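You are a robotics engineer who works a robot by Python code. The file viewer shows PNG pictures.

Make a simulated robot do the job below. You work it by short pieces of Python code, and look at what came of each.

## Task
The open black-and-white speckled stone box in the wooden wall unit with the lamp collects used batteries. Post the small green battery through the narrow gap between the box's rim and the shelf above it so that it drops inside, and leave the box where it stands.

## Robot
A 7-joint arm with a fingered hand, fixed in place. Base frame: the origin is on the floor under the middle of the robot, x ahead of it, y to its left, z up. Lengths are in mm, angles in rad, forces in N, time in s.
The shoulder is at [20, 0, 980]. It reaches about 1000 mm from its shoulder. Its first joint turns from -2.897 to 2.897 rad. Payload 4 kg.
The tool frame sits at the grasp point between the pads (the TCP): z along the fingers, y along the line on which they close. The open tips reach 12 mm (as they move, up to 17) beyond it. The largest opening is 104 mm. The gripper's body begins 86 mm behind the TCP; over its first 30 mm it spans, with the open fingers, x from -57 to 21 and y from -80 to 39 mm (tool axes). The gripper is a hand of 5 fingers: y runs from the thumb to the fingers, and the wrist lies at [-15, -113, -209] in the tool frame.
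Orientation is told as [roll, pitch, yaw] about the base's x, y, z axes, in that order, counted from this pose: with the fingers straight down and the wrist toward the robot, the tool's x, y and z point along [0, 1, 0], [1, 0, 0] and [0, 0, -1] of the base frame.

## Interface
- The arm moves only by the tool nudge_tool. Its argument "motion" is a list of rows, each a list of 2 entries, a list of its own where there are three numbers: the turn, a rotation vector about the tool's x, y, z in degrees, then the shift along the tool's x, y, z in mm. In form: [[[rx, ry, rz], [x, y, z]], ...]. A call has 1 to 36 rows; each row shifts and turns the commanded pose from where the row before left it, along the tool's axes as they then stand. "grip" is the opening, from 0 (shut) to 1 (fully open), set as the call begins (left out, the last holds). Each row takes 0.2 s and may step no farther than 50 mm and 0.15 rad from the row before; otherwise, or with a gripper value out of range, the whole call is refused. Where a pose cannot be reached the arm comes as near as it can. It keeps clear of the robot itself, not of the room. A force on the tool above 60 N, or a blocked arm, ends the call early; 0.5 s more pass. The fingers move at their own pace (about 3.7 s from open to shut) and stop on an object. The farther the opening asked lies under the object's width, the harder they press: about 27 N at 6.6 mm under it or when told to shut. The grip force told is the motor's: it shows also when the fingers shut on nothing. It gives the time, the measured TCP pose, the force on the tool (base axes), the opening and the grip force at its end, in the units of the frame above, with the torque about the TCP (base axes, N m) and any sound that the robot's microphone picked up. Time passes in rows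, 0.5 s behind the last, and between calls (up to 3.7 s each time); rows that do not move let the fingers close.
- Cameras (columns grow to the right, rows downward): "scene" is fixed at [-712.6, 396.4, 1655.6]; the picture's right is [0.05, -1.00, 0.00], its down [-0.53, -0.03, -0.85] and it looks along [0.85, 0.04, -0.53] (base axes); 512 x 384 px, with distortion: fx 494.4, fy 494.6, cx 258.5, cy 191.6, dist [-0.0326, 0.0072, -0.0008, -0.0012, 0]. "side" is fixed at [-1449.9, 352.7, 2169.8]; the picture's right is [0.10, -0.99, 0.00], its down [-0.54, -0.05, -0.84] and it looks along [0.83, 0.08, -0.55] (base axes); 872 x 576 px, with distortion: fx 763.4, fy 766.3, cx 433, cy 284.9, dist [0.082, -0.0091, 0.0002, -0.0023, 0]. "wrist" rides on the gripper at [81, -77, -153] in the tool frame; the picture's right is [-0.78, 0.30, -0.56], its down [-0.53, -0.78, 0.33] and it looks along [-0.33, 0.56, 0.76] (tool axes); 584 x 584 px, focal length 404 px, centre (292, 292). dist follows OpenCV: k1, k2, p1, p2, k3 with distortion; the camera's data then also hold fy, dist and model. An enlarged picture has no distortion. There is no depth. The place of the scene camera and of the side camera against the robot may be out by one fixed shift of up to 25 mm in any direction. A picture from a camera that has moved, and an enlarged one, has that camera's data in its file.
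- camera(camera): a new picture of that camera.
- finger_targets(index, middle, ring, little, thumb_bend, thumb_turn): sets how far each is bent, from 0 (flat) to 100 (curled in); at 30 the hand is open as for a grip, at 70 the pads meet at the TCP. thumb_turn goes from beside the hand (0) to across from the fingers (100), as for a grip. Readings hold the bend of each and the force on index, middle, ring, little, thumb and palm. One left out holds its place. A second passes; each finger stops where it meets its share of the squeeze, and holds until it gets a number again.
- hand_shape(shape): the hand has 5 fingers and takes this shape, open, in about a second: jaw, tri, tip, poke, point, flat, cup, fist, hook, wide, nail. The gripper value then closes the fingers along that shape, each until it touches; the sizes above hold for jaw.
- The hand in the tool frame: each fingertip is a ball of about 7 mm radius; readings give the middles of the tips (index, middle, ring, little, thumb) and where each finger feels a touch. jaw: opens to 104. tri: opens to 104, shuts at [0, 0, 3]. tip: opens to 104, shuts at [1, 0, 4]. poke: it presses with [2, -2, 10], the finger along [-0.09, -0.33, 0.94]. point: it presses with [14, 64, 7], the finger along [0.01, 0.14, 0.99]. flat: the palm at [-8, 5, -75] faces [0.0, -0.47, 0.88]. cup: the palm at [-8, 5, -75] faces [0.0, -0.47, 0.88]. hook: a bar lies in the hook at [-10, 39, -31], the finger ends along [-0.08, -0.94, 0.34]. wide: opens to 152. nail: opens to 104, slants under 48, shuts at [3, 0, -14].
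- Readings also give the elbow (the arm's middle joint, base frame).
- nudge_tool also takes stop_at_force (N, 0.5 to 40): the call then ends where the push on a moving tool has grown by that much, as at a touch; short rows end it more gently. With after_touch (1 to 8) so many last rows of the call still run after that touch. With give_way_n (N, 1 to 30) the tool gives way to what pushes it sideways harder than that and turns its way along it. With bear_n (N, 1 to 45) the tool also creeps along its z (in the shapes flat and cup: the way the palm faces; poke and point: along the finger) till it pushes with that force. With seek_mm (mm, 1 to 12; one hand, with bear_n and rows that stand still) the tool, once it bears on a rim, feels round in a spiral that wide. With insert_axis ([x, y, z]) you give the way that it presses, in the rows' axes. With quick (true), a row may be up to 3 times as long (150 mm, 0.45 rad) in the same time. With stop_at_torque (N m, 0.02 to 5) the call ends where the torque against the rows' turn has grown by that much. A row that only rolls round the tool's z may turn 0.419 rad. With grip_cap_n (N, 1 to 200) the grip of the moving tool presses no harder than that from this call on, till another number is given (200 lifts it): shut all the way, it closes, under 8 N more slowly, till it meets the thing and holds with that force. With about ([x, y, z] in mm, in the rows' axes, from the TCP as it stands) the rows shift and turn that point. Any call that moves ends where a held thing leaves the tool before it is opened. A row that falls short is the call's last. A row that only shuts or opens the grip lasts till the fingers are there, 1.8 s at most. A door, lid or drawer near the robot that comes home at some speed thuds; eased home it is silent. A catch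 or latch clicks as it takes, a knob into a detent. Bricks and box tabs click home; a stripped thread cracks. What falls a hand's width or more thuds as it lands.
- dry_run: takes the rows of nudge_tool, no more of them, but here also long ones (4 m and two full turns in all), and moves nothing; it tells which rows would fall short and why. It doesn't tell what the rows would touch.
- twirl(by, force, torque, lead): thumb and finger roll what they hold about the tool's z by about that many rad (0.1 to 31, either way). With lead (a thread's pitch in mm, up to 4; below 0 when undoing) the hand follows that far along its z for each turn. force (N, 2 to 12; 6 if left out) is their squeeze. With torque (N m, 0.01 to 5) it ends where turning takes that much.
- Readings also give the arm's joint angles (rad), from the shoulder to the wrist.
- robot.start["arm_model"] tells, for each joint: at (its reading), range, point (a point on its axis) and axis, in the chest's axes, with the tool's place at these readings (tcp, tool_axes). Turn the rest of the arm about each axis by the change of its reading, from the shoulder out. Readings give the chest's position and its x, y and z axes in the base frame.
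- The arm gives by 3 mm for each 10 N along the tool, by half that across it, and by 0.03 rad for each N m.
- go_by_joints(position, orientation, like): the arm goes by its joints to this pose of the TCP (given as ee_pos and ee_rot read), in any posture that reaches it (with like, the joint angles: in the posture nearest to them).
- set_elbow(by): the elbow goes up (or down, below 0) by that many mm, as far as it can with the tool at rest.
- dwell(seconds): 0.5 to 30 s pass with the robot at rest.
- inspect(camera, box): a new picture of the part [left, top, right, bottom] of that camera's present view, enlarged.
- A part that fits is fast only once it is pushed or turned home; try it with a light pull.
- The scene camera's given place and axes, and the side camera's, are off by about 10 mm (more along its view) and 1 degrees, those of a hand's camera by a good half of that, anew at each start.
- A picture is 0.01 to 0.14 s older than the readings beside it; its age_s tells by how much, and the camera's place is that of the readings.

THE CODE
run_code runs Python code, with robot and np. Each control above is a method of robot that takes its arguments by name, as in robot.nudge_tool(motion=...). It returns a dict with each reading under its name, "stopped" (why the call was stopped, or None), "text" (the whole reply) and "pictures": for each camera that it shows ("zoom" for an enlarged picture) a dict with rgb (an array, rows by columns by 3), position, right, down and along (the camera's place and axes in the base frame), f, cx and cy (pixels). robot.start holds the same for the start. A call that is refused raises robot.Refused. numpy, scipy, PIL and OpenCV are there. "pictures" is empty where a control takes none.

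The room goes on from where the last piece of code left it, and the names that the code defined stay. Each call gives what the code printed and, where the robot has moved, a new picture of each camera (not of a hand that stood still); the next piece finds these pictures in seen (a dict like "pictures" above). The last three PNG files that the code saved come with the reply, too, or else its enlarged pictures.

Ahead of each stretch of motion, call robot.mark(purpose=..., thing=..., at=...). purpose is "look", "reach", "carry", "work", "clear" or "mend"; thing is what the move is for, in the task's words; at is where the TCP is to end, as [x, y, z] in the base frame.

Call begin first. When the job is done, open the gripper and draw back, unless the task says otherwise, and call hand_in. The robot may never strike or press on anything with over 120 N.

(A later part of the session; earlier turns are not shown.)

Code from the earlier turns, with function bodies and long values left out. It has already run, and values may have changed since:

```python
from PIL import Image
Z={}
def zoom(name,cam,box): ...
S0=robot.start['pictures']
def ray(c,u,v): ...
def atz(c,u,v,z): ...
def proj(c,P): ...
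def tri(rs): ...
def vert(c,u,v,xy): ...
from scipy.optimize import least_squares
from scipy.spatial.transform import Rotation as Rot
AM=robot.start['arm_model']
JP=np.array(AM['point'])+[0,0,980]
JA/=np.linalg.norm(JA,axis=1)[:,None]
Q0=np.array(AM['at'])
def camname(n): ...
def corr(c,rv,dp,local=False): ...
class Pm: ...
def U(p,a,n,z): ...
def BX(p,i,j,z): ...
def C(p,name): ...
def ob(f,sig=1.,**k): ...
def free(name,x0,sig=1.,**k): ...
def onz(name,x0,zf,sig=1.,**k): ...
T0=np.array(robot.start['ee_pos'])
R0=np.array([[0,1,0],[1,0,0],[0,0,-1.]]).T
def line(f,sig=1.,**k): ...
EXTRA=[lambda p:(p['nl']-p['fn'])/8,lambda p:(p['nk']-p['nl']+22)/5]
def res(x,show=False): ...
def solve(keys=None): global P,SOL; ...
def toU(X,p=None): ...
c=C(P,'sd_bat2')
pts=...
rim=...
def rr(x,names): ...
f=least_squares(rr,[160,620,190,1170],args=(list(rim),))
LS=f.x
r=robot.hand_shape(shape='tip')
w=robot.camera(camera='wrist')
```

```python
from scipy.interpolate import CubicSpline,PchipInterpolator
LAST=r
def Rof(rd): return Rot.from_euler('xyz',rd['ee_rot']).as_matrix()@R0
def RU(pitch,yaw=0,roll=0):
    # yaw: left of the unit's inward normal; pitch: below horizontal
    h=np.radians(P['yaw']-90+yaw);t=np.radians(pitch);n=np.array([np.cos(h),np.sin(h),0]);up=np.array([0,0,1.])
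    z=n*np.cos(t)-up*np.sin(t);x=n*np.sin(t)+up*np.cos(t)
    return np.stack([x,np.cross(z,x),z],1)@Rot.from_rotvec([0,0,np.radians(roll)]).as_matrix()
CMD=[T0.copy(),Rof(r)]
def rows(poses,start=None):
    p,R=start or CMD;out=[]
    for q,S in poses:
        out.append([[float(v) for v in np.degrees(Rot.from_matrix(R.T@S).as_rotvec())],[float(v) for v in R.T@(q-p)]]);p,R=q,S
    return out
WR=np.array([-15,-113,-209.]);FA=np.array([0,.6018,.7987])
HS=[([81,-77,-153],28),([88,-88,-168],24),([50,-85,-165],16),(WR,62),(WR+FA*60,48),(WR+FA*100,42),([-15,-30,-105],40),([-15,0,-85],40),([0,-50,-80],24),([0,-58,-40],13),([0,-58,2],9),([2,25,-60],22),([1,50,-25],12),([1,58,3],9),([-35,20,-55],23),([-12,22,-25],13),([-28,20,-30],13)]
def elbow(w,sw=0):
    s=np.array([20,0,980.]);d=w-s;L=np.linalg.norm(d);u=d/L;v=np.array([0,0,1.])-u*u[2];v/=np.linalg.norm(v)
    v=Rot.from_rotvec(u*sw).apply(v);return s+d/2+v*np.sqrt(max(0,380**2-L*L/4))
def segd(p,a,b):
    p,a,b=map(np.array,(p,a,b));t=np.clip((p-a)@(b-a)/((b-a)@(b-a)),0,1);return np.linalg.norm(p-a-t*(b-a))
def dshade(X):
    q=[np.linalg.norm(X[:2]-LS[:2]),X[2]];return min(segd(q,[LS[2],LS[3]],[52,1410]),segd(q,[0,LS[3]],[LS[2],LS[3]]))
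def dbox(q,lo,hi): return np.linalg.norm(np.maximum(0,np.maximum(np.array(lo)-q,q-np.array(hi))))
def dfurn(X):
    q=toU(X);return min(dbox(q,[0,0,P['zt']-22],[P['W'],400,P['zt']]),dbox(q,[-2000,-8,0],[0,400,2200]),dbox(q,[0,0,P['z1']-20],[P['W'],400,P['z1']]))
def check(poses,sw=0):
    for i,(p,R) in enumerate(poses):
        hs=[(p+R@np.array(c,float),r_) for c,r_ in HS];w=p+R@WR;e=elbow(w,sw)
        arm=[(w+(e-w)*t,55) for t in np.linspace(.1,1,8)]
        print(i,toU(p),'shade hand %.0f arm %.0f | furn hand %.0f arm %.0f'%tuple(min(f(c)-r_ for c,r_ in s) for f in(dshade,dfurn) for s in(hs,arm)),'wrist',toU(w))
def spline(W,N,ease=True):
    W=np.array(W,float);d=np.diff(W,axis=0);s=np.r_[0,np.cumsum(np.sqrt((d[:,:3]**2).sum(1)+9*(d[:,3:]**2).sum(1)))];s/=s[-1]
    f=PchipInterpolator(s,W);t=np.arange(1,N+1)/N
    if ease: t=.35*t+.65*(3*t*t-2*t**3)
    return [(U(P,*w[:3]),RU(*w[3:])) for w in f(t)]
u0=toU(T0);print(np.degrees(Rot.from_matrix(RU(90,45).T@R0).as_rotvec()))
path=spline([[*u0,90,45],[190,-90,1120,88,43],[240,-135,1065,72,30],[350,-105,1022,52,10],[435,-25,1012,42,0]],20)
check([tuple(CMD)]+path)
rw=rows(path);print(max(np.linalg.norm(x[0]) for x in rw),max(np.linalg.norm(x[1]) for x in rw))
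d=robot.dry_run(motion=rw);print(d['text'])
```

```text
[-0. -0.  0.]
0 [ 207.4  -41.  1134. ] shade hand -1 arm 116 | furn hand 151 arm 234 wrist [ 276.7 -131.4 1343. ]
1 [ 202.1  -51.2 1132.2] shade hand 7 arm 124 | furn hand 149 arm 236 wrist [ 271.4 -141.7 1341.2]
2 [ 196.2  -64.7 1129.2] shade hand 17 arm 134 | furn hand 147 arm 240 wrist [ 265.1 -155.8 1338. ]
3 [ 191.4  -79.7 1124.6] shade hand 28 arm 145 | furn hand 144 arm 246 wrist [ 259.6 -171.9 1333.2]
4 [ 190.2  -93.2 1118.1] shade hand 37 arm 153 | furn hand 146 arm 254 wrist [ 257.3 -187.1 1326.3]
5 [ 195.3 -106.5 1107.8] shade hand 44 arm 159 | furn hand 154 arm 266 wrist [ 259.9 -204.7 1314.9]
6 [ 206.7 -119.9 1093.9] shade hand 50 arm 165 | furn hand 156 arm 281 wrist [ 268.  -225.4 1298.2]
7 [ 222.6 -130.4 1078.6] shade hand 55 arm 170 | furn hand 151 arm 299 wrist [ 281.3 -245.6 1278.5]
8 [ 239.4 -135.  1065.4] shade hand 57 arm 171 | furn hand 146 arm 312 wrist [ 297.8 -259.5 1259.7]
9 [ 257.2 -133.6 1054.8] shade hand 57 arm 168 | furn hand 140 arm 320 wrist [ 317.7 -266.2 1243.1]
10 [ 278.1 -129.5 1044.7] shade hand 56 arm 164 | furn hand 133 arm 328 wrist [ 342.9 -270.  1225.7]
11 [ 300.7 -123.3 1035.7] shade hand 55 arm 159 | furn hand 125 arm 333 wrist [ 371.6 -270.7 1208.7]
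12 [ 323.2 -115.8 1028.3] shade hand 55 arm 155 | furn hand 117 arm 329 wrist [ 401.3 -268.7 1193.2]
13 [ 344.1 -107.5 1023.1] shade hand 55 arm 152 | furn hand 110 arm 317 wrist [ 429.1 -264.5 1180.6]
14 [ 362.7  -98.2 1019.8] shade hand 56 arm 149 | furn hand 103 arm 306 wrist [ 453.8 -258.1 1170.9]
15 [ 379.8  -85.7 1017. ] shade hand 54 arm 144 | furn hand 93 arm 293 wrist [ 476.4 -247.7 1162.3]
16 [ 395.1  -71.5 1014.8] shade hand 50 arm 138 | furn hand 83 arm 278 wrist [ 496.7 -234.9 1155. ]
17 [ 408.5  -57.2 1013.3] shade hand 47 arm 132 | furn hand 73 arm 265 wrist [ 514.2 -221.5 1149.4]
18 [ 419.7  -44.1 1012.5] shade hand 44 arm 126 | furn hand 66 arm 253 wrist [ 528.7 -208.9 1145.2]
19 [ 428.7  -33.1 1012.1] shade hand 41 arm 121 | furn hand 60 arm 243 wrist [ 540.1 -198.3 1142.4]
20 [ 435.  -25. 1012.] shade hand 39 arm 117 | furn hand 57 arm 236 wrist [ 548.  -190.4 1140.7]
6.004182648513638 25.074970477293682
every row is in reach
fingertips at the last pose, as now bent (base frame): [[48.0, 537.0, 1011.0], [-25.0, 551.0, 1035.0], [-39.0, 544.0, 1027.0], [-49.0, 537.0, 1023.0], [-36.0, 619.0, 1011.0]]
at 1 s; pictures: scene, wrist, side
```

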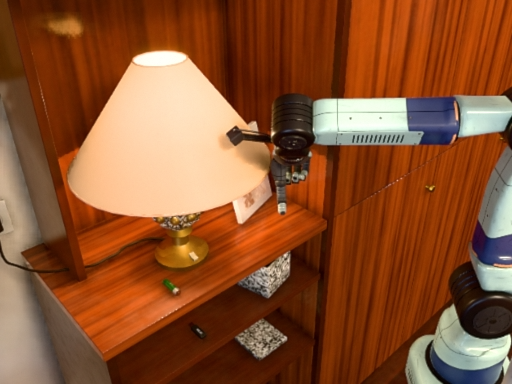

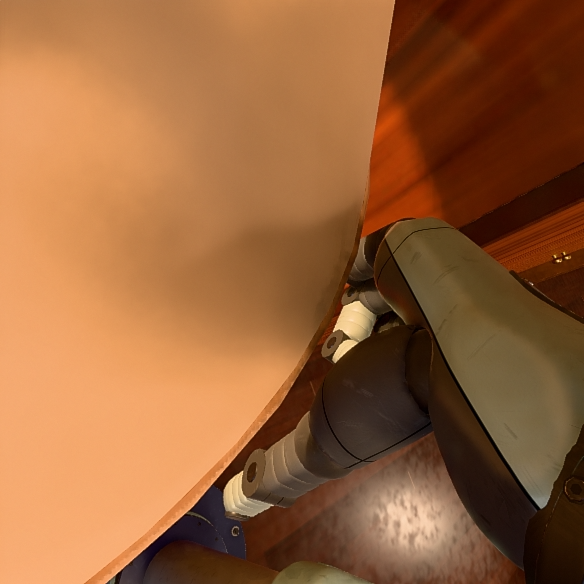

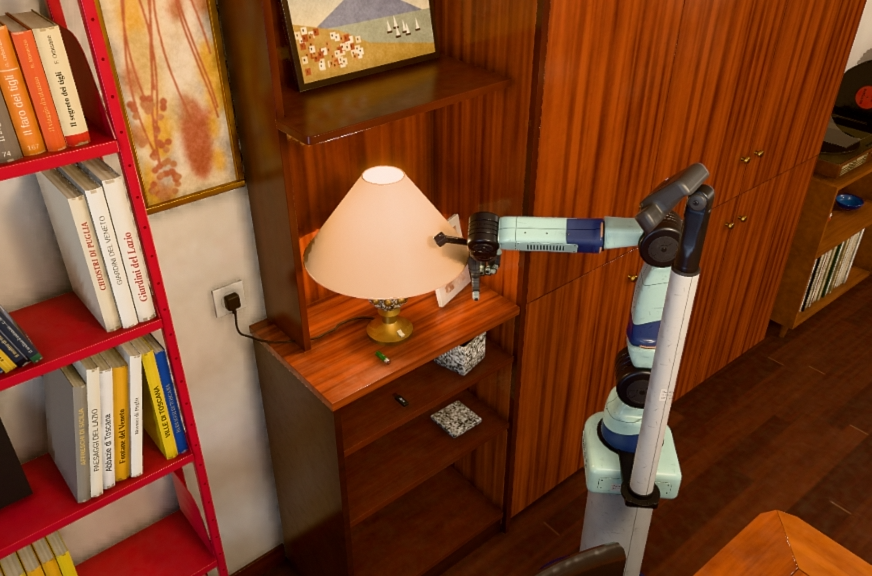

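```python
def go(poses,**k):
    global LAST
    r=robot.nudge_tool(motion=rows(poses),**k);LAST=r;print(r['text'])
    if r['stopped'] is None: CMD[:]=[poses[-1][0].copy(),poses[-1][1].copy()]
    else: CMD[:]=[np.array(r['ee_pos'],float),Rof(r)];print('STOPPED',r['stopped'])
    print('unit frame',toU(r['ee_pos']),'err',np.array(r['ee_pos'])-poses[-1][0],np.degrees(Rot.from_matrix(poses[-1][1].T@Rof(r)).as_rotvec()))
    return r
path=spline([[*u0,90,45],[190,-90,1120,88,43],[240,-135,1060,72,30],[350,-105,1014,52,10],[435,-20,1000,42,0]],18)
rw=rows(path);print(max(np.linalg.norm(x[0]) for x in rw),max(np.linalg.norm(x[1]) for x in rw))
robot.mark(purpose='reach',thing='small green battery',at=[float(v) for v in path[-1][0]])
rA=go(path,grip=0.38)
```

```text
6.683604770109812 28.461309693776702
clock: 5.3
ee_pos: [6.8, 579.0, 1000.1]
ee_rot: [0.835, 0.0, -0.784]
ft_force: [0.1, 0.2, 0.3]
moment: [0.03, 0.0, 0.01]
opening: 39.2
finger_force: 0.0
shape: tip
bend: [54.0, 93.0, 95.0, 96.0, 55.0, 100.0]
finger forces: [0.1, 0.0, 0.0, 0.1, 0.0, 0.0]
fingertips: [[0.2, 27.5, 4.1], [-8.9, -3.6, -47.1], [-24.4, -6.7, -54.7], [-36.0, -8.1, -62.1], [0.4, -27.8, 2.9]]
joint angles: [-2.321, 0.738, -0.628, 1.321, -0.571, 1.466, 2.995]
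elbow: [-153.7, 187.3, 1261.3]
joints allow a turn about the tool's z of: [1.047, -6.283]
chest position: [1.1, 0.6, 979.6]
chest axes: [[1.0, 0.0, 0.0], [0.0, 1.0, 0.0], [0.0, 0.0, 1.0]]
unit frame [ 435.4  -21.5 1000.1] err [-1.4 -0.8  0.1] [ 0.1 -0.2 -0. ]
at 5 s; pictures: scene, wrist, side
```

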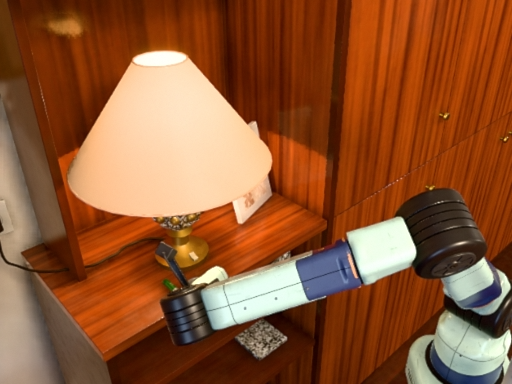

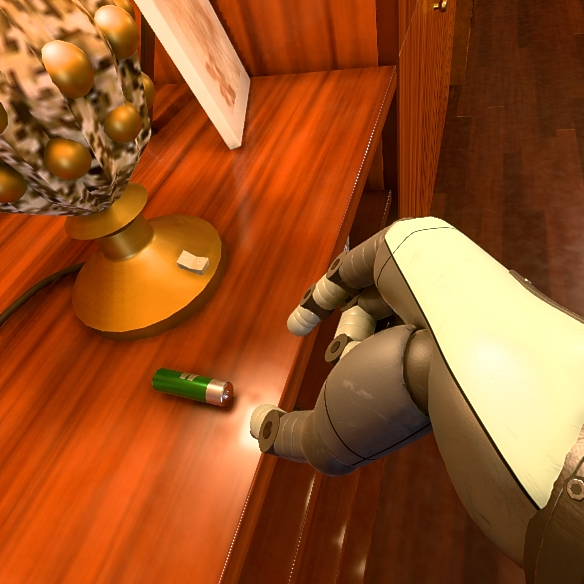

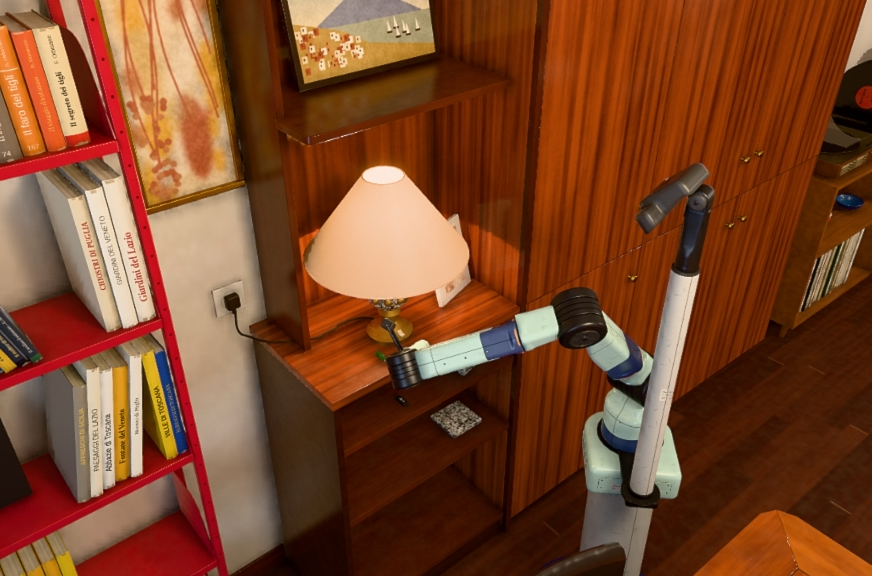

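```python
Z['w_1']=seen['wrist']
zoom('w_1bat','wrist',[135,280,335,480])
zoom('w_1far','wrist',[220,40,440,260])
zoom('w_1lamp','wrist',[55,180,255,380])
for n in('w_1bat',):
    c=C(P,n);print(proj(c,[[45.3,617.2,955],[78.7,651.1,955]]), proj(c,np.array(rA['fingertips'])@Rof(rA).T+rA['ee_pos']))
print(proj(C(P,'w_1far'),[U(P,0,0,P['zt']),U(P,P['a1'],P['n1'],P['z1']),np.r_[P['frame'],P['zt']]]))
```

```text
w_1bat {'f': 1181.2, 'cx': 458.4, 'cy': 35.0} (584, 584, 3)
w_1far {'f': 1073.8, 'cx': 191.1, 'cy': 668.9} (584, 584, 3)
w_1lamp {'f': 1181.2, 'cx': 692.0, 'cy': 327.0} (584, 584, 3)
[[241.  323.1]
 [ 49.1 281.7]] [[475.6 130.8]
 [686.4 256. ]
 [810.8 323.6]
 [918.6 367.1]
 [371.3 436.3]]
[[453.8  58.8]
 [442.3 391.6]
 [ 34.7 277.5]]
at 5 s; pictures: 029_zoom.png, 030_zoom.png, 031_zoom.png
```

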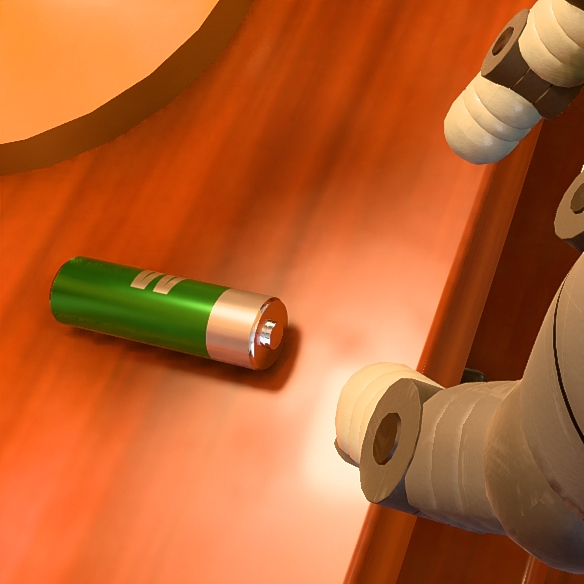

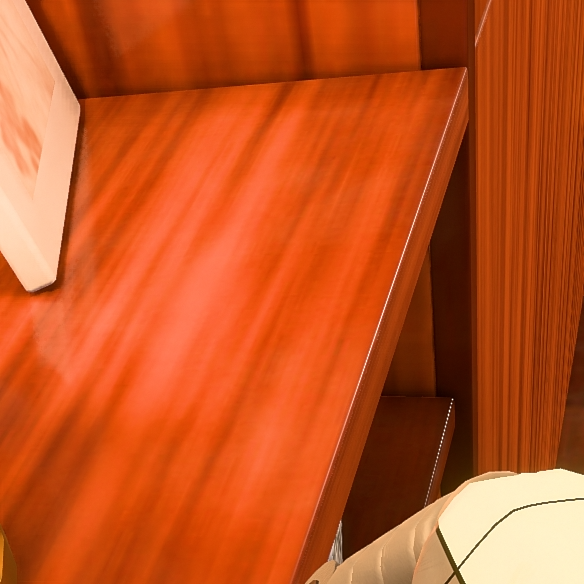

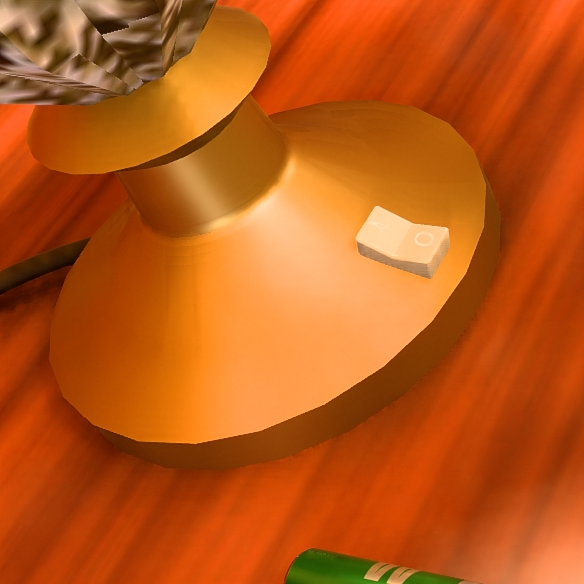

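```python
def tips(rd): return np.array(rd['fingertips'])@Rof(rd).T+rd['ee_pos']
ftA=tips(rA)
ob(lambda p:ftA[0],2,w_1bat=(481,128))
ob(lambda p:ftA[4],4,w_1bat=(378,430))
ob(lambda p:U(p,0,0,p['zt']),w_1far=(466,68))
ob(lambda p:U(p,p['a1'],p['n1'],p['z1']),w_1far=(454,398))
ob(lambda p:np.r_[p['frame'],p['zt']],4,w_1far=(48,288))
ob(lambda p:np.r_[p['batp'],p['zt']+7],w_1bat=(269,333),sc_bat2=(279,237),sd_bat2=(423,416))
onz('batm',[78,651],lambda p:p['zt']+7,2,w_1bat=(69,290),sc_bat2=(181,151),sd_bat2=(326,338))
free('swo',[150,600,975],w_1lamp=(424,239),sd_bat2=(542,172))
line(lambda p:(U(p,0,0,p['zt']),U(p,600,0,p['zt'])),1.5,w_1far=[(380,327),(352,407)],w_1=[(220,583),(240,520)],sd_bat2=[(314,575),(520,471)],sc_bat2=[(230,383),(380,304)])
line(lambda p:(U(p,0,p['pn'],700),U(p,0,p['pn'],1200)),2,w_1far=[(418,0),(421,68),(436,394)])
line(lambda p:(U(p,0,0,p['zt']),U(p,0,300,p['zt'])),2,w_1far=[(80,99),(300,82)])
line(lambda p:(U(p,0,0,p['z1']),U(p,0,300,p['z1'])),2,w_1far=[(382,395)],sd_box=[(475,290),(600,373)],sc_box=[(336,114)])
EXTRA.append(lambda p:p['a1']/1.5)
solve()
bp=np.r_[P['batp'],P['zt']+7];bm=np.r_[P['batm'],P['zt']+7];print(toU(bp),toU(bm),np.linalg.norm(bp-bm))
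c=C(P,'w_1bat');o,d1=ray(c,227,287);o,d2=ray(c,210,359);print('dia',np.arccos(d1@d2)*np.linalg.norm(bp+(bm-bp)*.25-o))
zoom('sc_A','scene',[140,220,290,360]);zoom('sd_A','side',[360,270,640,420])
```

```text
cost 24.78375935140167
scener [0.5 0.  0.4] +- [0.1 0.2 0.1]
scenep [-6.4 -3.2 -7.2] +- [5.1 4.8 7. ]
sider [-0.1 -0.   0.1] +- [0.1 0.2 0.1]
sidep [4.2 0.9 1.7] +- [5.4 5.  7.1]
wristr [ 0.5 -0.3 -0.1] +- [0.2 0.2 0.2]
wristp [ 5.7 -0.6 -6.9] +- [0.7 0.9 2. ]
shift [-0.7  4.5  7.2] +- [6.7 5.8 5.9]
O [324.6 286.9] +- [1.9 1.2]
yaw 135.22 +- 0.2
zt 950.23 +- 1.6
th 22.18 +- 0.8
W 624.2 +- 1.6
D 404.57 +- 1.8
z1 770.51 +- 2.2
th1 19.74 +- 1.5
a1 0.82 +- 1.0
n1 9.18 +- 0.9
z2 507.34 +- 3.2
fa 0.0 +- 10000.0
fn -1.97 +- 1.2
pn 18.87 +- 0.7
box [172.1  37.6] +- [1.3 1.3]
byaw 13.32 +- 0.6
bw 107.87 +- 1.5
bd 107.88 +- 1.7
bh 97.77 +- 1.4
so 59.17 +- 2.3
eo 48.18 +- 3.3
wo 39.53 +- 1.2
zk 850.88 +- 7.6
nk -21.36 +- 6.3
s1 [   6.7  299.6 1365.4] +- [9.1 1.2 4.4]
s2 [   8.   253.1 1365.5] +- [7.9 1.4 3.8]
s3 [   7.   206.8 1367. ] +- [6.9 1.5 3.4]
batp [ 38.7 615. ] +- [1.2 0.6]
post [ 72.1 837.9] +- [2.  1.3]
frame [304.  502.9] +- [2.2 1.1]
usb [101.  592.9] +- [2.2 1.1]
k1 -500.11 +- 11.1
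k2 -1038.9 +- 14.1
k3 -1118.3 +- 14.7
zl 950.09 +- 6.7
nl -0.36 +- 6.2
batm [ 73.  650.2] +- [1.5 1. ]
swo [133.2 593.  977.3] +- [8.8 0.7 7.4]
[434.1  31.6 957.2] [434.5  80.7 957.2] 49.15276915253915
dia 14.706744012306139
sc_A {'f': 1346.6, 'cx': 374.9, 'cy': -77.4} (384, 512, 3)
sd_A {'f': 2385.8, 'cx': 227.7, 'cy': 101.9} (577, 872, 3)
at 5 s; pictures: 032_zoom.png, 033_zoom.png
```

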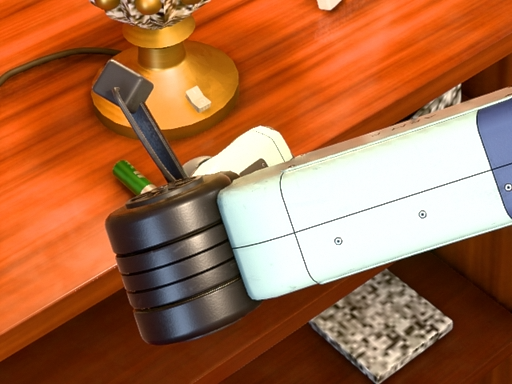

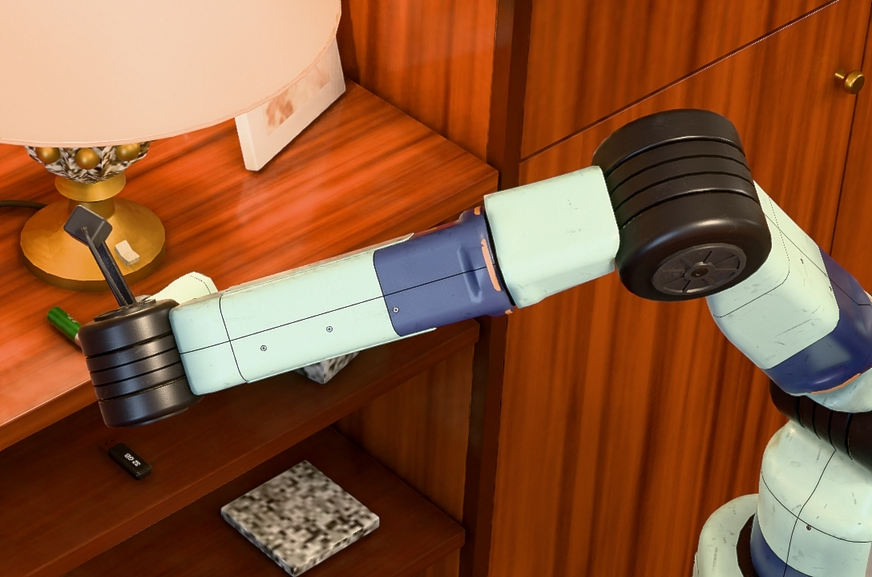

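```python
RNG=np.array(AM['range']);TCP0=np.array(AM['tcp'])+[0,0,980]
def fk(q,full=False):
    R=np.eye(3);t=np.zeros(3);fr=[]
    for i in range(7):
        Ri=Rot.from_rotvec(JA[i]*(q[i]-Q0[i])).as_matrix();t=t+R@(JP[i]-Ri@JP[i]);R=R@Ri;fr.append((R,t))
    if full: return fr
    return R@TCP0+t,R@R0,fr[2][0]@JP[3]+fr[2][1]
qA=np.array(rA['joint angles']);print(fk(qA)[0],rA['ee_pos'],fk(qA)[2])
def ik(p,R,sw,q):
    e=elbow(p+R@WR,sw)
    def f(q):
        a,b,c=fk(q);return np.r_[a-p,300*Rot.from_matrix(b.T@R).as_rotvec(),.1*(c-e)]
    return least_squares(f,q).x
np.set_printoptions(precision=2,suppress=True)
for name,p,R in [('grasp42',U(P,434,44,960),RU(42)),('grasp35',U(P,434,44,960),RU(35)),('post0',U(P,125,70,890),RU(0,13)),('post10',U(P,125,70,890),RU(10,13)),('post5 y30',U(P,125,70,890),RU(5,30)),('pre',U(P,110,-50,895),RU(5,13))]:
    print(name)
    for sw in(-1.2,-.9,-.6,-.3,0):
        q=ik(p,R,sw,qA);print('  ',sw,q,toU(fk(q)[2]),'OK' if np.all((q>RNG[:,0])&(q<RNG[:,1])) else '')
```

```text
[   7.4  579.7 1001. ] [6.8, 579.0, 1000.1] [-154.3  187.1 1261.1]
grasp42
   -1.2 [-2.47  1.21 -1.37  1.23  0.16  1.3   2.54] [ 368.18 -455.72 1112.86] OK
   -0.9 [-2.4   1.05 -1.09  1.23 -0.13  1.29  2.72] [ 343.51 -431.98 1169.01] OK
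   -0.6 [-2.28  0.91 -0.78  1.23 -0.42  1.34  2.9 ] [ 313.24 -393.75 1213.12] OK
   -0.3 [-2.09  0.81 -0.41  1.23 -0.69  1.43  3.05] [ 280.08 -344.43 1241.25] 
   0 [-1.85  0.78  0.    1.23 -0.95  1.56  3.16] [ 246.98 -288.46 1250.87] 
grasp35
   -1.2 [-2.5   1.23 -1.36  1.28  0.09  1.23  2.68] [ 369.23 -469.51 1105.22] OK
   -0.9 [-2.44  1.07 -1.09  1.28 -0.22  1.24  2.87] [ 345.95 -443.61 1163.47] OK
   -0.6 [-2.31  0.92 -0.78  1.28 -0.51  1.3   3.04] [ 316.84 -402.82 1209.22] 
   -0.3 [-2.12  0.82 -0.41  1.28 -0.78  1.41  3.19] [ 284.52 -350.8  1238.39] 
   0 [-1.87  0.79  0.    1.28 -1.04  1.55  3.3 ] [ 251.87 -292.19 1248.37] 
post0
   -1.2 [-2.4   1.4  -1.11  2.25 -1.86  0.51  5.11] [ 388.14 -434.17 1045.36] 
   -0.9 [-2.26  1.17 -0.94  2.25 -1.88  0.77  4.97] [ 361.63 -382.15 1129.52] 
   -0.6 [-2.05  0.97 -0.71  2.25 -1.94  1.02  4.86] [ 311.85 -321.8  1195.61] 
   -0.3 [-1.75  0.83 -0.39  2.25 -2.02  1.27  4.74] [ 243.26 -258.5  1237.72] 
   0 [-1.38  0.77  0.    2.25 -2.13  1.51  4.61] [ 162.   -197.92 1252.11] 
post10
   -1.2 [-2.43  1.34 -1.21  2.27  1.08 -0.33  1.96] [ 382.81 -445.56 1067.96] OK
   -0.9 [-2.31  1.09 -1.04  2.27 -1.95  0.58  4.84] [ 350.87 -401.03 1155.27] 
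   -0.6 [-2.11  0.87 -0.8   2.27 -1.96  0.83  4.68] [ 296.63 -346.44 1223.84] 
   -0.3 [-1.8   0.71 -0.46  2.27 -2.01  1.08  4.55] [ 224.95 -286.68 1267.55] 
   0 [-1.38  0.65  0.    2.27 -2.09  1.32  4.41] [ 142.23 -227.09 1282.48] 
post5 y30
   -1.2 [-2.27  1.36 -1.14  2.38 -2.62  0.83  5.67] [ 384.35 -383.67 1058.49] 
   -0.9 [-2.12  1.12 -0.98  2.38 -2.55  0.97  5.37] [ 346.62 -337.72 1145.5 ] 
   -0.6 [-1.91  0.91 -0.75  2.38 -2.53  1.13  5.11] [ 283.84 -287.81 1213.83] 
   -0.3 [-1.6   0.75 -0.42  2.38 -2.56  1.29  4.86] [ 201.63 -238.38 1257.38] 
   0 [-1.18  0.69  0.    2.38 -2.62  1.44  4.62] [ 107.33 -193.86 1272.27] 
pre
   -1.2 [-2.79  1.35 -1.1   2.54 -1.63  0.39  4.96] [ 351.35 -572.96 1062.03] 
   -0.9 [-2.63  1.11 -0.95  2.54 -1.68  0.68  4.91] [ 341.54 -509.84 1149.73] 
   -0.6 [-2.41  0.89 -0.74  2.54 -1.73  0.96  4.86] [ 309.58 -432.35 1218.58] 
   -0.3 [-2.08  0.73 -0.42  2.54 -1.79  1.25  4.8 ] [ 258.32 -347.41 1262.45] 
   0 [-1.64  0.67  0.    2.54 -1.87  1.52  4.72] [ 192.37 -262.64 1277.42]
at 5 s; pictures: none, as the robot has not moved
```

```python
def totool(name,rd,u,v,axis,val):
    o,d=ray(C(P,name),u,v);R=Rof(rd);o=R.T@(o-rd['ee_pos']);d=R.T@d;return o+d*(val-o[axis])/d[axis]
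print('mid DIP',totool('w_1',rA,337,347,0,-3))
print('idx DIP',totool('w_1',rA,308,294,0,7),'idx PIP',totool('w_1',rA,335,266,0,9),'idx MCP',totool('w_1',rA,400,232,0,19))
print('thumb IP',totool('w_1',rA,268,430,0,7),'thumb MCP',totool('w_1',rA,345,440,0,13))
for n,uv,x in [('mid',(392,381),-10),('ring',(426,378),-26),('little',(470,365),-42)]:
    print(n,[totool('sd_h1',r,*uv,1,y) for y in (0,10,20)])
zoom('w_1h','wrist',[240,200,460,490])
```

```text
mid DIP [ -3.     5.77 -30.79]
idx DIP [ 7.   38.36 -6.97] idx PIP [  9.    44.89 -28.58] idx MCP [ 19.    24.43 -82.87]
thumb IP [  7.   -34.25 -14.65] thumb MCP [ 13.   -44.26 -71.62]
mid [array([-12.89,   0.  , -21.23]), array([-12.65,  10.  , -14.87]), array([-12.42,  20.  ,  -8.51])]
ring [array([-27.35,   0.  , -23.62]), array([-27.21,  10.  , -17.28]), array([-27.06,  20.  , -10.93])]
little [array([-45.82,   0.  , -31.31]), array([-45.79,  10.  , -25.02]), array([-45.76,  20.  , -18.72])]
w_1h {'f': 814.6, 'cx': 175.2, 'cy': 185.3} (584, 584, 3)
at 5 s; pictures: 034_zoom.png
```

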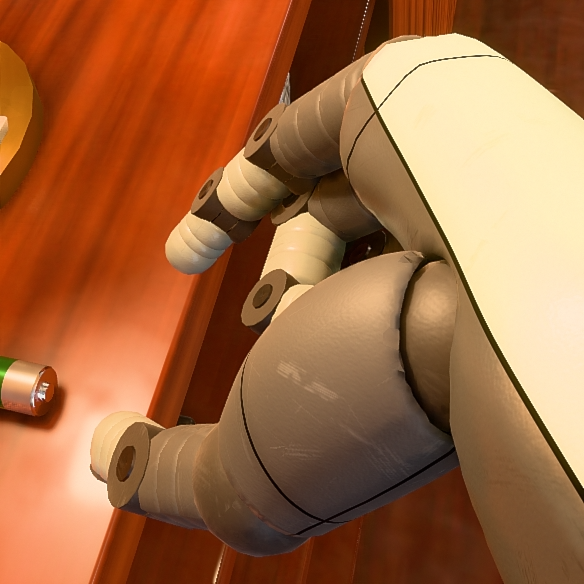

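```python
bd=(bm-bp)/np.linalg.norm(bm-bp)
RG=RU(43,0.4)
pinch=bp+bd*15
pG=pinch-RG@np.array([.3,0,3.5]);print(pG,toU(pG))
def lin(p1,R1,N,start=None,ease=True):
    p0,Ra=start or CMD;rv=Rot.from_matrix(Ra.T@R1).as_rotvec();t=np.arange(1,N+1)/N
    if ease: t=.35*t+.65*(3*t*t-2*t**3)
    return [(p0+(p1-p0)*s,Ra@Rot.from_rotvec(rv*s).as_matrix()) for s in t]
robot.mark(purpose='reach',thing='small green battery',at=[float(v) for v in pG])
ug=toU(pG);uc=toU(CMD[0])
path=spline([[*uc,42,-.2],[ug[0],ug[1]-18,ug[2]+22,42.7,.3],[ug[0],ug[1],ug[2]+8,43,.4]],6)
check(path[-1:],-.7)
rB=go(path)
zoom('w_2','wrist',[180,270,360,450])
print(proj(C(P,'w_2'),[bp,bm,pinch]),proj(C(P,'w_2'),tips(rB)[[0,4]]))
```

```text
[ 47.22 623.81 959.4 ] [434.21  43.8  959.4 ]
0 [434.21  43.8  967.4 ] shade hand 36 arm 103 | furn hand 4 arm 163 wrist [ 546.07 -120.07 1098.96]
clock: 7.0
ee_pos: [46.8, 623.9, 967.1]
ee_rot: [0.823, -0.003, -0.778]
ft_force: [-0.3, -0.7, 0.5]
moment: [0.01, -0.01, -0.02]
opening: 39.2
finger_force: 0.1
shape: tip
bend: [54.0, 93.0, 95.0, 96.0, 55.0, 100.0]
finger forces: [0.1, 0.0, 0.0, 0.0, 0.6, 0.0]
fingertips: [[0.2, 27.5, 4.1], [-8.9, -3.6, -47.1], [-24.4, -6.7, -54.7], [-36.0, -8.1, -62.1], [0.4, -27.8, 2.9]]
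touch: [-, -, -, -, [-6.2, -30.0, 12.3]]
joint angles: [-2.194, 0.846, -0.611, 1.223, -0.546, 1.391, 2.944]
elbow: [-145.5, 231.8, 1231.9]
joints allow a turn about the tool's z of: [1.047, -6.283]
chest position: [1.1, 0.6, 979.6]
chest axes: [[1.0, 0.0, 0.0], [0.0, 1.0, 0.0], [0.0, 0.0, 1.0]]
unit frame [434.57  43.57 967.1 ] err [-0.42  0.09 -0.3 ] [-0.26  0.15  0.01]
w_2 {'f': 1312.5, 'cx': 363.4, 'cy': 71.4} (584, 584, 3)
[[425.51 357.15]
 [137.46 299.86]
 [332.62 338.67]] [[375.4  167.81]
 [259.22 493.69]]
at 7 s; pictures: scene, wrist, side, 036_zoom.png
```

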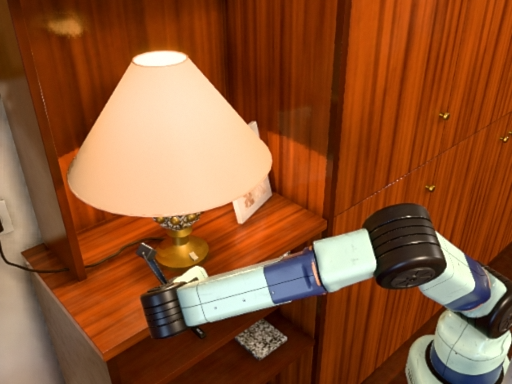

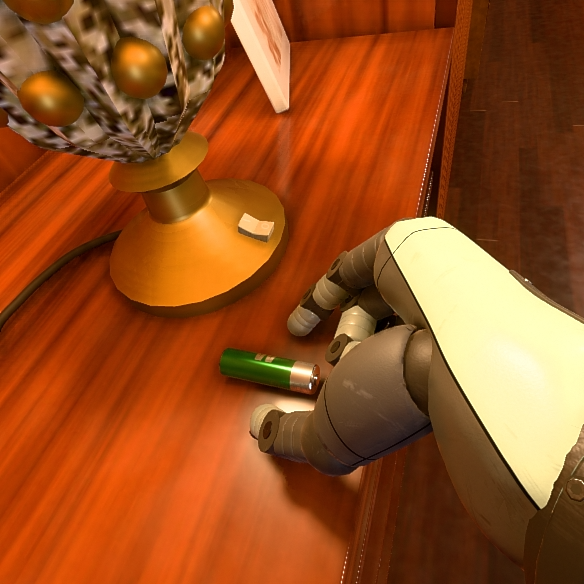

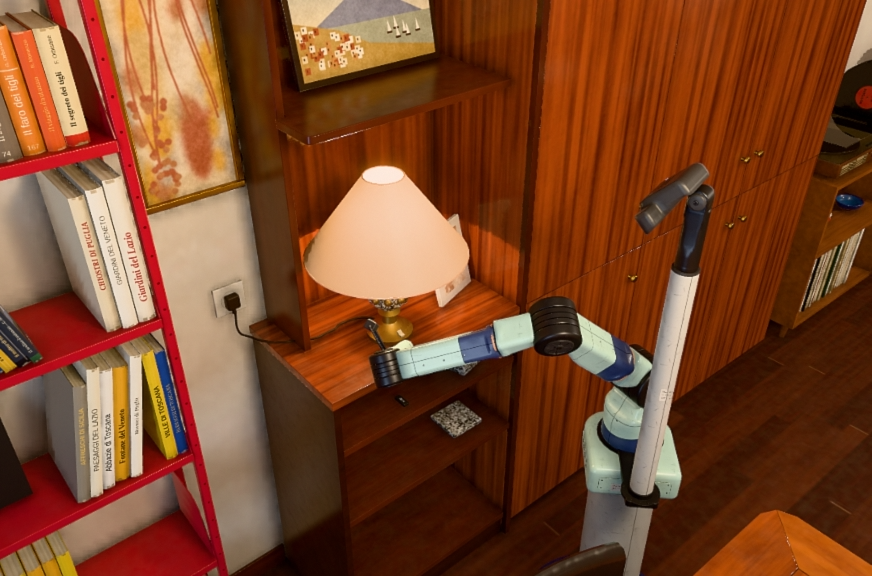

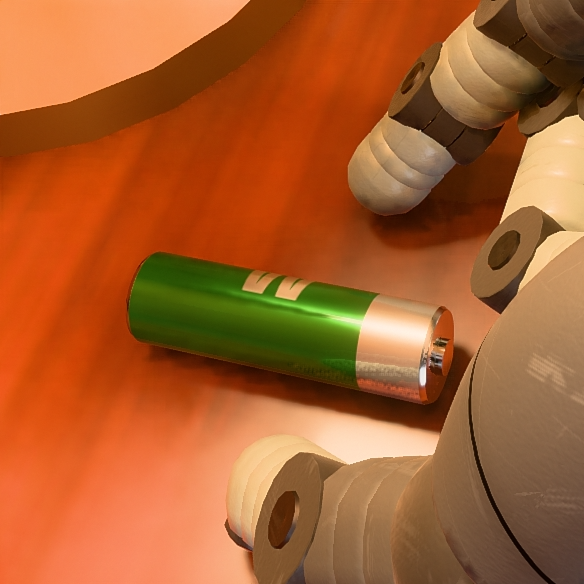

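```python
Z['w_2f']=seen['wrist']
for i in range(2):
    t=robot.camera(camera='wrist');print(t['text'],[k for k in t])
zoom('w_2lamp','wrist',[100,150,300,350])
zoom('w_2far','wrist',[260,0,480,220])
zoom('w_2th','wrist',[225,370,315,460])
```

```text
taken ['stopped', 'text', 'taken', 'pictures']
taken ['stopped', 'text', 'taken', 'pictures']
w_2lamp {'f': 1181.2, 'cx': 560.6, 'cy': 414.6} (584, 584, 3)
w_2far {'f': 1073.8, 'cx': 84.9, 'cy': 775.1} (584, 584, 3)
w_2th {'f': 2624.9, 'cx': 434.8, 'cy': -506.1} (584, 584, 3)
at 7 s; pictures: 040_zoom.png, 041_zoom.png, 042_zoom.png
```

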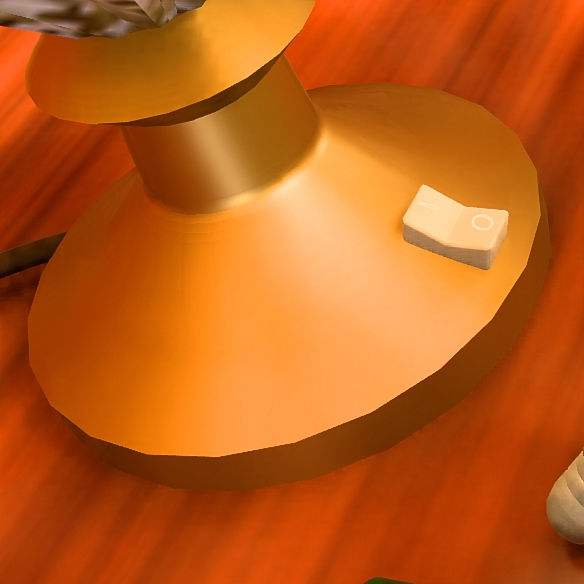

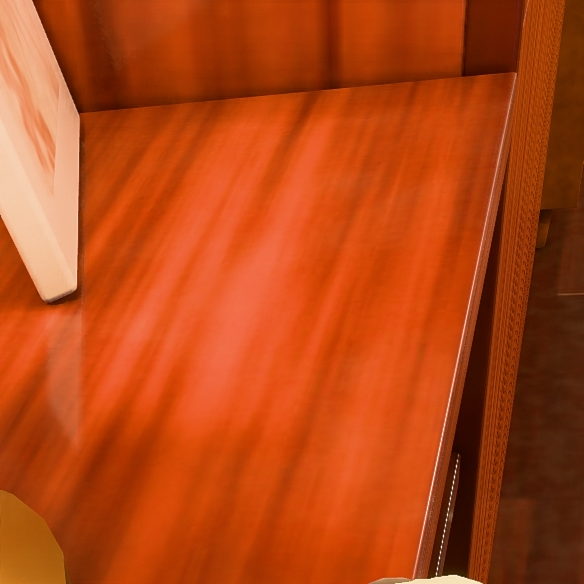

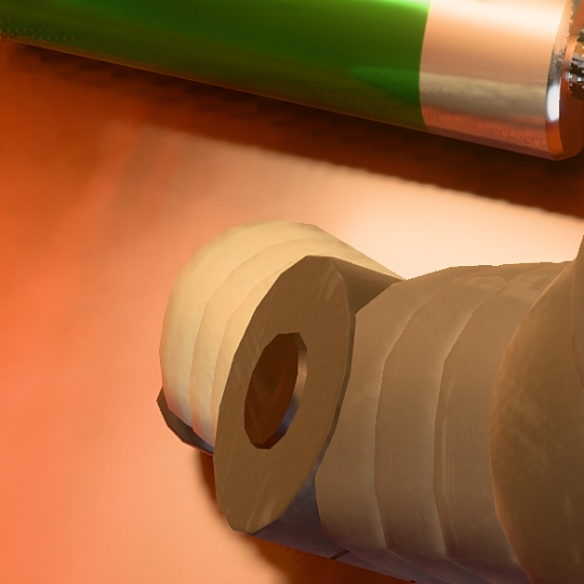

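```python
ob(lambda p:np.r_[p['batp'],p['zt']+7],w_2=(437,355))
ob(lambda p:np.r_[p['batm'],p['zt']+7],2,w_2=(148,297))
ob(lambda p:p['swo'],w_2lamp=(482,222))
ob(lambda p:U(p,0,0,p['zt']),w_2far=(515,72))
ob(lambda p:U(p,p['a1'],p['n1'],p['z1']),w_2far=(459,453))
free('lg1',[55,635,965],w_1bat=(130,286),w_2=(242,289))
free('lg2',[52,631,965],w_1bat=(167,294),w_2=(297,300))
free('sw1',[130,600,975],w_1lamp=(431,278),w_2lamp=(489,269))
free('sw2',[140,610,980],w_1lamp=(376,206),w_2lamp=(423,184))
onz('band',[46,622],lambda p:p['zt']+7,w_1bat=(218.5,323),w_2=(368,341),sc_bat2=(255,214),sd_bat2=(400,397))
line(lambda p:(U(p,0,0,p['zt']),U(p,600,0,p['zt'])),1.5,w_2far=[(427,510)],w_2f=[(344,583),(358,510)])
solve(['wristr','wristp','O','yaw','zt','z1','box','bh','batp','batm','lg1','band'])
for a,b in [((130,286),(242,289)),((167,294),(297,300)),((269,333),(437,355)),((218.5,323),(368,341))]:
    print(tri([ray(C(P,'w_1bat'),*a),ray(C(P,'w_2'),*b)]),tri([ray(Z['w_1bat'],*a),ray(Z['w_2'],*b)]))
print(tips(rB)[[0,4]], Rof(rB)@np.array([-6.2,-30,12.3])+rB['ee_pos'])
```

```text
sd_low [712. 449.] [-2.11  2.15]
cost 34.85382195278497
wristr [ 0.84 -0.1  -0.29] +- [0.1 0.1 0.1]
wristp [ 5.02  1.22 -4.17] +- [0.6 0.5 1.7]
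O [323.01 287.69] +- [1.7 1. ]
yaw 135.33 +- 0.1
zt 952.83 +- 1.4
z1 774.7 +- 1.8
box [172.34  36.12] +- [1.2 1.2]
bh 97.31 +- 1.4
batp [ 36.87 613.77] +- [1.1 0.4]
batm [ 70.29 647.93] +- [1.2 0.6]
lg1 [ 57.75 634.26 967.62] +- [1.6 0.5 2.1]
band [ 44.51 621.68] +- [1.1 0.5]
(array([ 57.72, 634.28, 967.66]), [0.0, 0.0]) (array([ 60.6 , 638.69, 965.45]), [0.2, 0.2])
(array([ 51.23, 627.96, 968.04]), [0.0, 0.0]) (array([ 54.17, 632.41, 965.78]), [0.2, 0.2])
(array([ 36.71, 613.76, 960.09]), [0.0, 0.0]) (array([ 39.68, 618.36, 957.74]), [0.1, 0.1])
(array([ 42.54, 621.6 , 963.06]), [0.1, 0.1]) (array([ 45.5 , 626.14, 960.76]), [0.1, 0.1])
[[ 68.6  606.83 964.54]
 [ 28.68 645.12 965.34]] [ 28.83 648.35 954.1 ]
at 7 s; pictures: none, as the robot has not moved
```

```python
robot.mark(purpose='reach',thing='small green battery',at=[float(v) for v in CMD[0]])
rC=go([(CMD[0].copy(),CMD[1].copy())],grip=0.0,grip_cap_n=12)
zoom('w_3','wrist',[180,270,360,450]);print(tips(rC)[[0,4]])
```

```text
clock: 9.0
ee_pos: [46.8, 623.9, 967.1]
ee_rot: [0.824, -0.002, -0.774]
ft_force: [0.8, -0.4, 0.1]
mean force: [0.13, -0.07, 0.41]
moment: [-0.03, 0.03, 0.0]
opening: 8.6
finger_force: 5.5
shape: tip
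bend: [67.0, 97.0, 99.0, 100.0, 66.0, 100.0]
finger forces: [5.3, 0.0, 0.1, 0.0, 5.5, 0.0]
fingertips: [[1.3, 10.6, 4.2], [-9.1, -2.9, -52.3], [-25.1, -7.0, -60.7], [-35.9, -8.1, -66.6], [0.0, -13.5, 3.5]]
touch: [[0.0, 6.1, 5.0], -, -, -, [-1.7, -8.2, 4.0]]
joint angles: [-2.194, 0.846, -0.611, 1.225, -0.548, 1.389, 2.944]
elbow: [-145.5, 231.8, 1231.9]
joints allow a turn about the tool's z of: [1.047, -6.283]
chest position: [1.1, 0.6, 979.6]
chest axes: [[1.0, 0.0, 0.0], [0.0, 1.0, 0.0], [0.0, 0.0, 1.0]]
unit frame [432.8  44.9 967.1] err [-0.42  0.09 -0.3 ] [-0.05  0.21 -0.11]
w_3 {'f': 1312.5, 'cx': 363.4, 'cy': 71.4} (584, 584, 3)
[[ 57.15 619.32 965.22]
 [ 38.94 635.17 964.7 ]]
at 9 s; pictures: scene, wrist, side, 044_zoom.png
```

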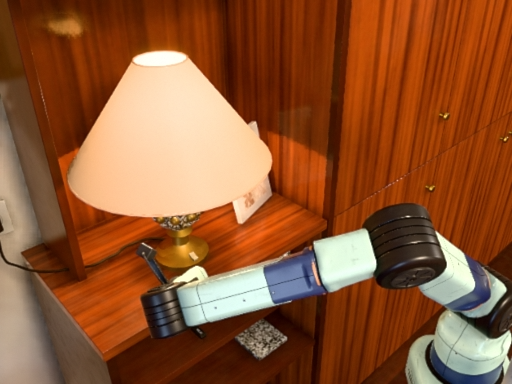

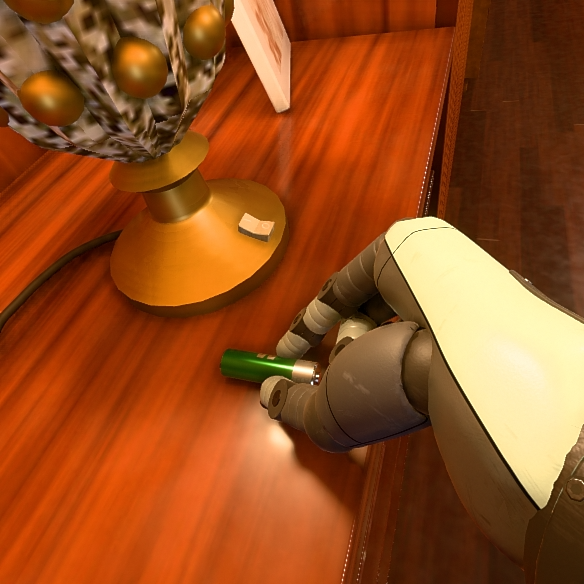

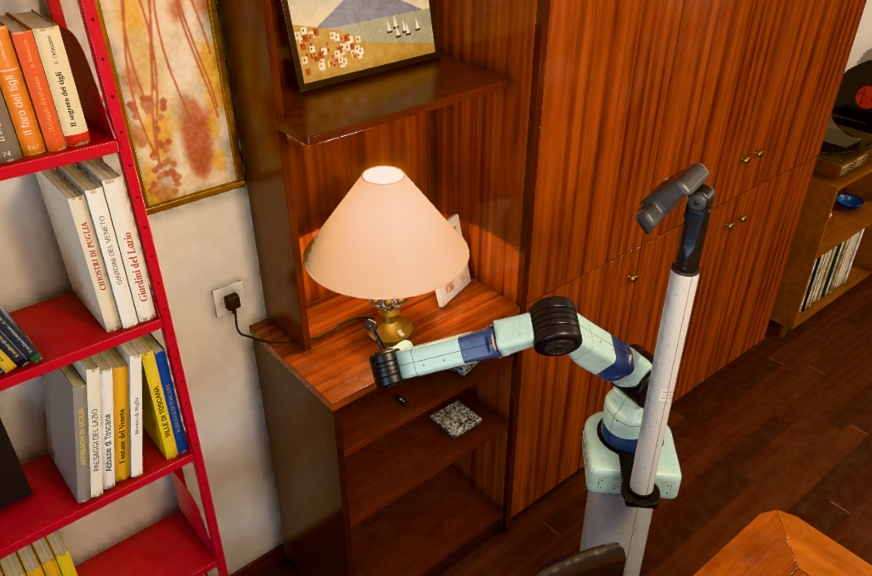

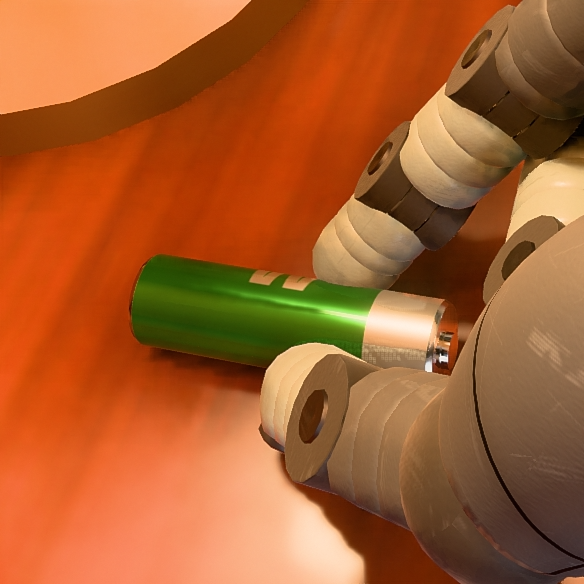

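```python
uc=toU(CMD[0]);pL=U(P,uc[0],uc[1]-4,uc[2]+20)
robot.mark(purpose='carry',thing='small green battery',at=[float(v) for v in pL])
rD=go(lin(pL,CMD[1],4))
zoom('w_4','wrist',[180,270,360,450])
```

```text
clock: 10.3
ee_pos: [44.6, 619.6, 988.3]
ee_rot: [0.824, -0.002, -0.774]
ft_force: [-0.3, 0.4, -0.2]
moment: [0.01, 0.01, 0.0]
opening: 8.6
finger_force: 5.4
shape: tip
bend: [67.0, 100.0, 100.0, 100.0, 66.0, 100.0]
finger forces: [4.9, 0.0, 0.0, 0.0, 5.2, 0.0]
fingertips: [[1.3, 10.6, 4.2], [-8.8, -1.8, -57.9], [-25.1, -4.6, -64.4], [-36.9, -5.1, -70.3], [0.0, -13.5, 3.5]]
touch: [[-0.1, 6.1, 5.3], -, -, -, [-1.1, -7.8, 4.0]]
joint angles: [-2.203, 0.815, -0.618, 1.22, -0.555, 1.417, 2.922]
elbow: [-144.3, 223.4, 1241.0]
joints allow a turn about the tool's z of: [1.047, -6.283]
chest position: [1.1, 0.6, 979.6]
chest axes: [[1.0, 0.0, 0.0], [0.0, 1.0, 0.0], [0.0, 0.0, 1.0]]
unit frame [431.34  40.29 988.3 ] err [ 0.19 -1.36  0.9 ] [-0.05  0.21 -0.11]
w_4 {'f': 1312.5, 'cx': 363.4, 'cy': 71.4} (584, 584, 3)
at 10 s; pictures: scene, wrist, side, 047_zoom.png
```

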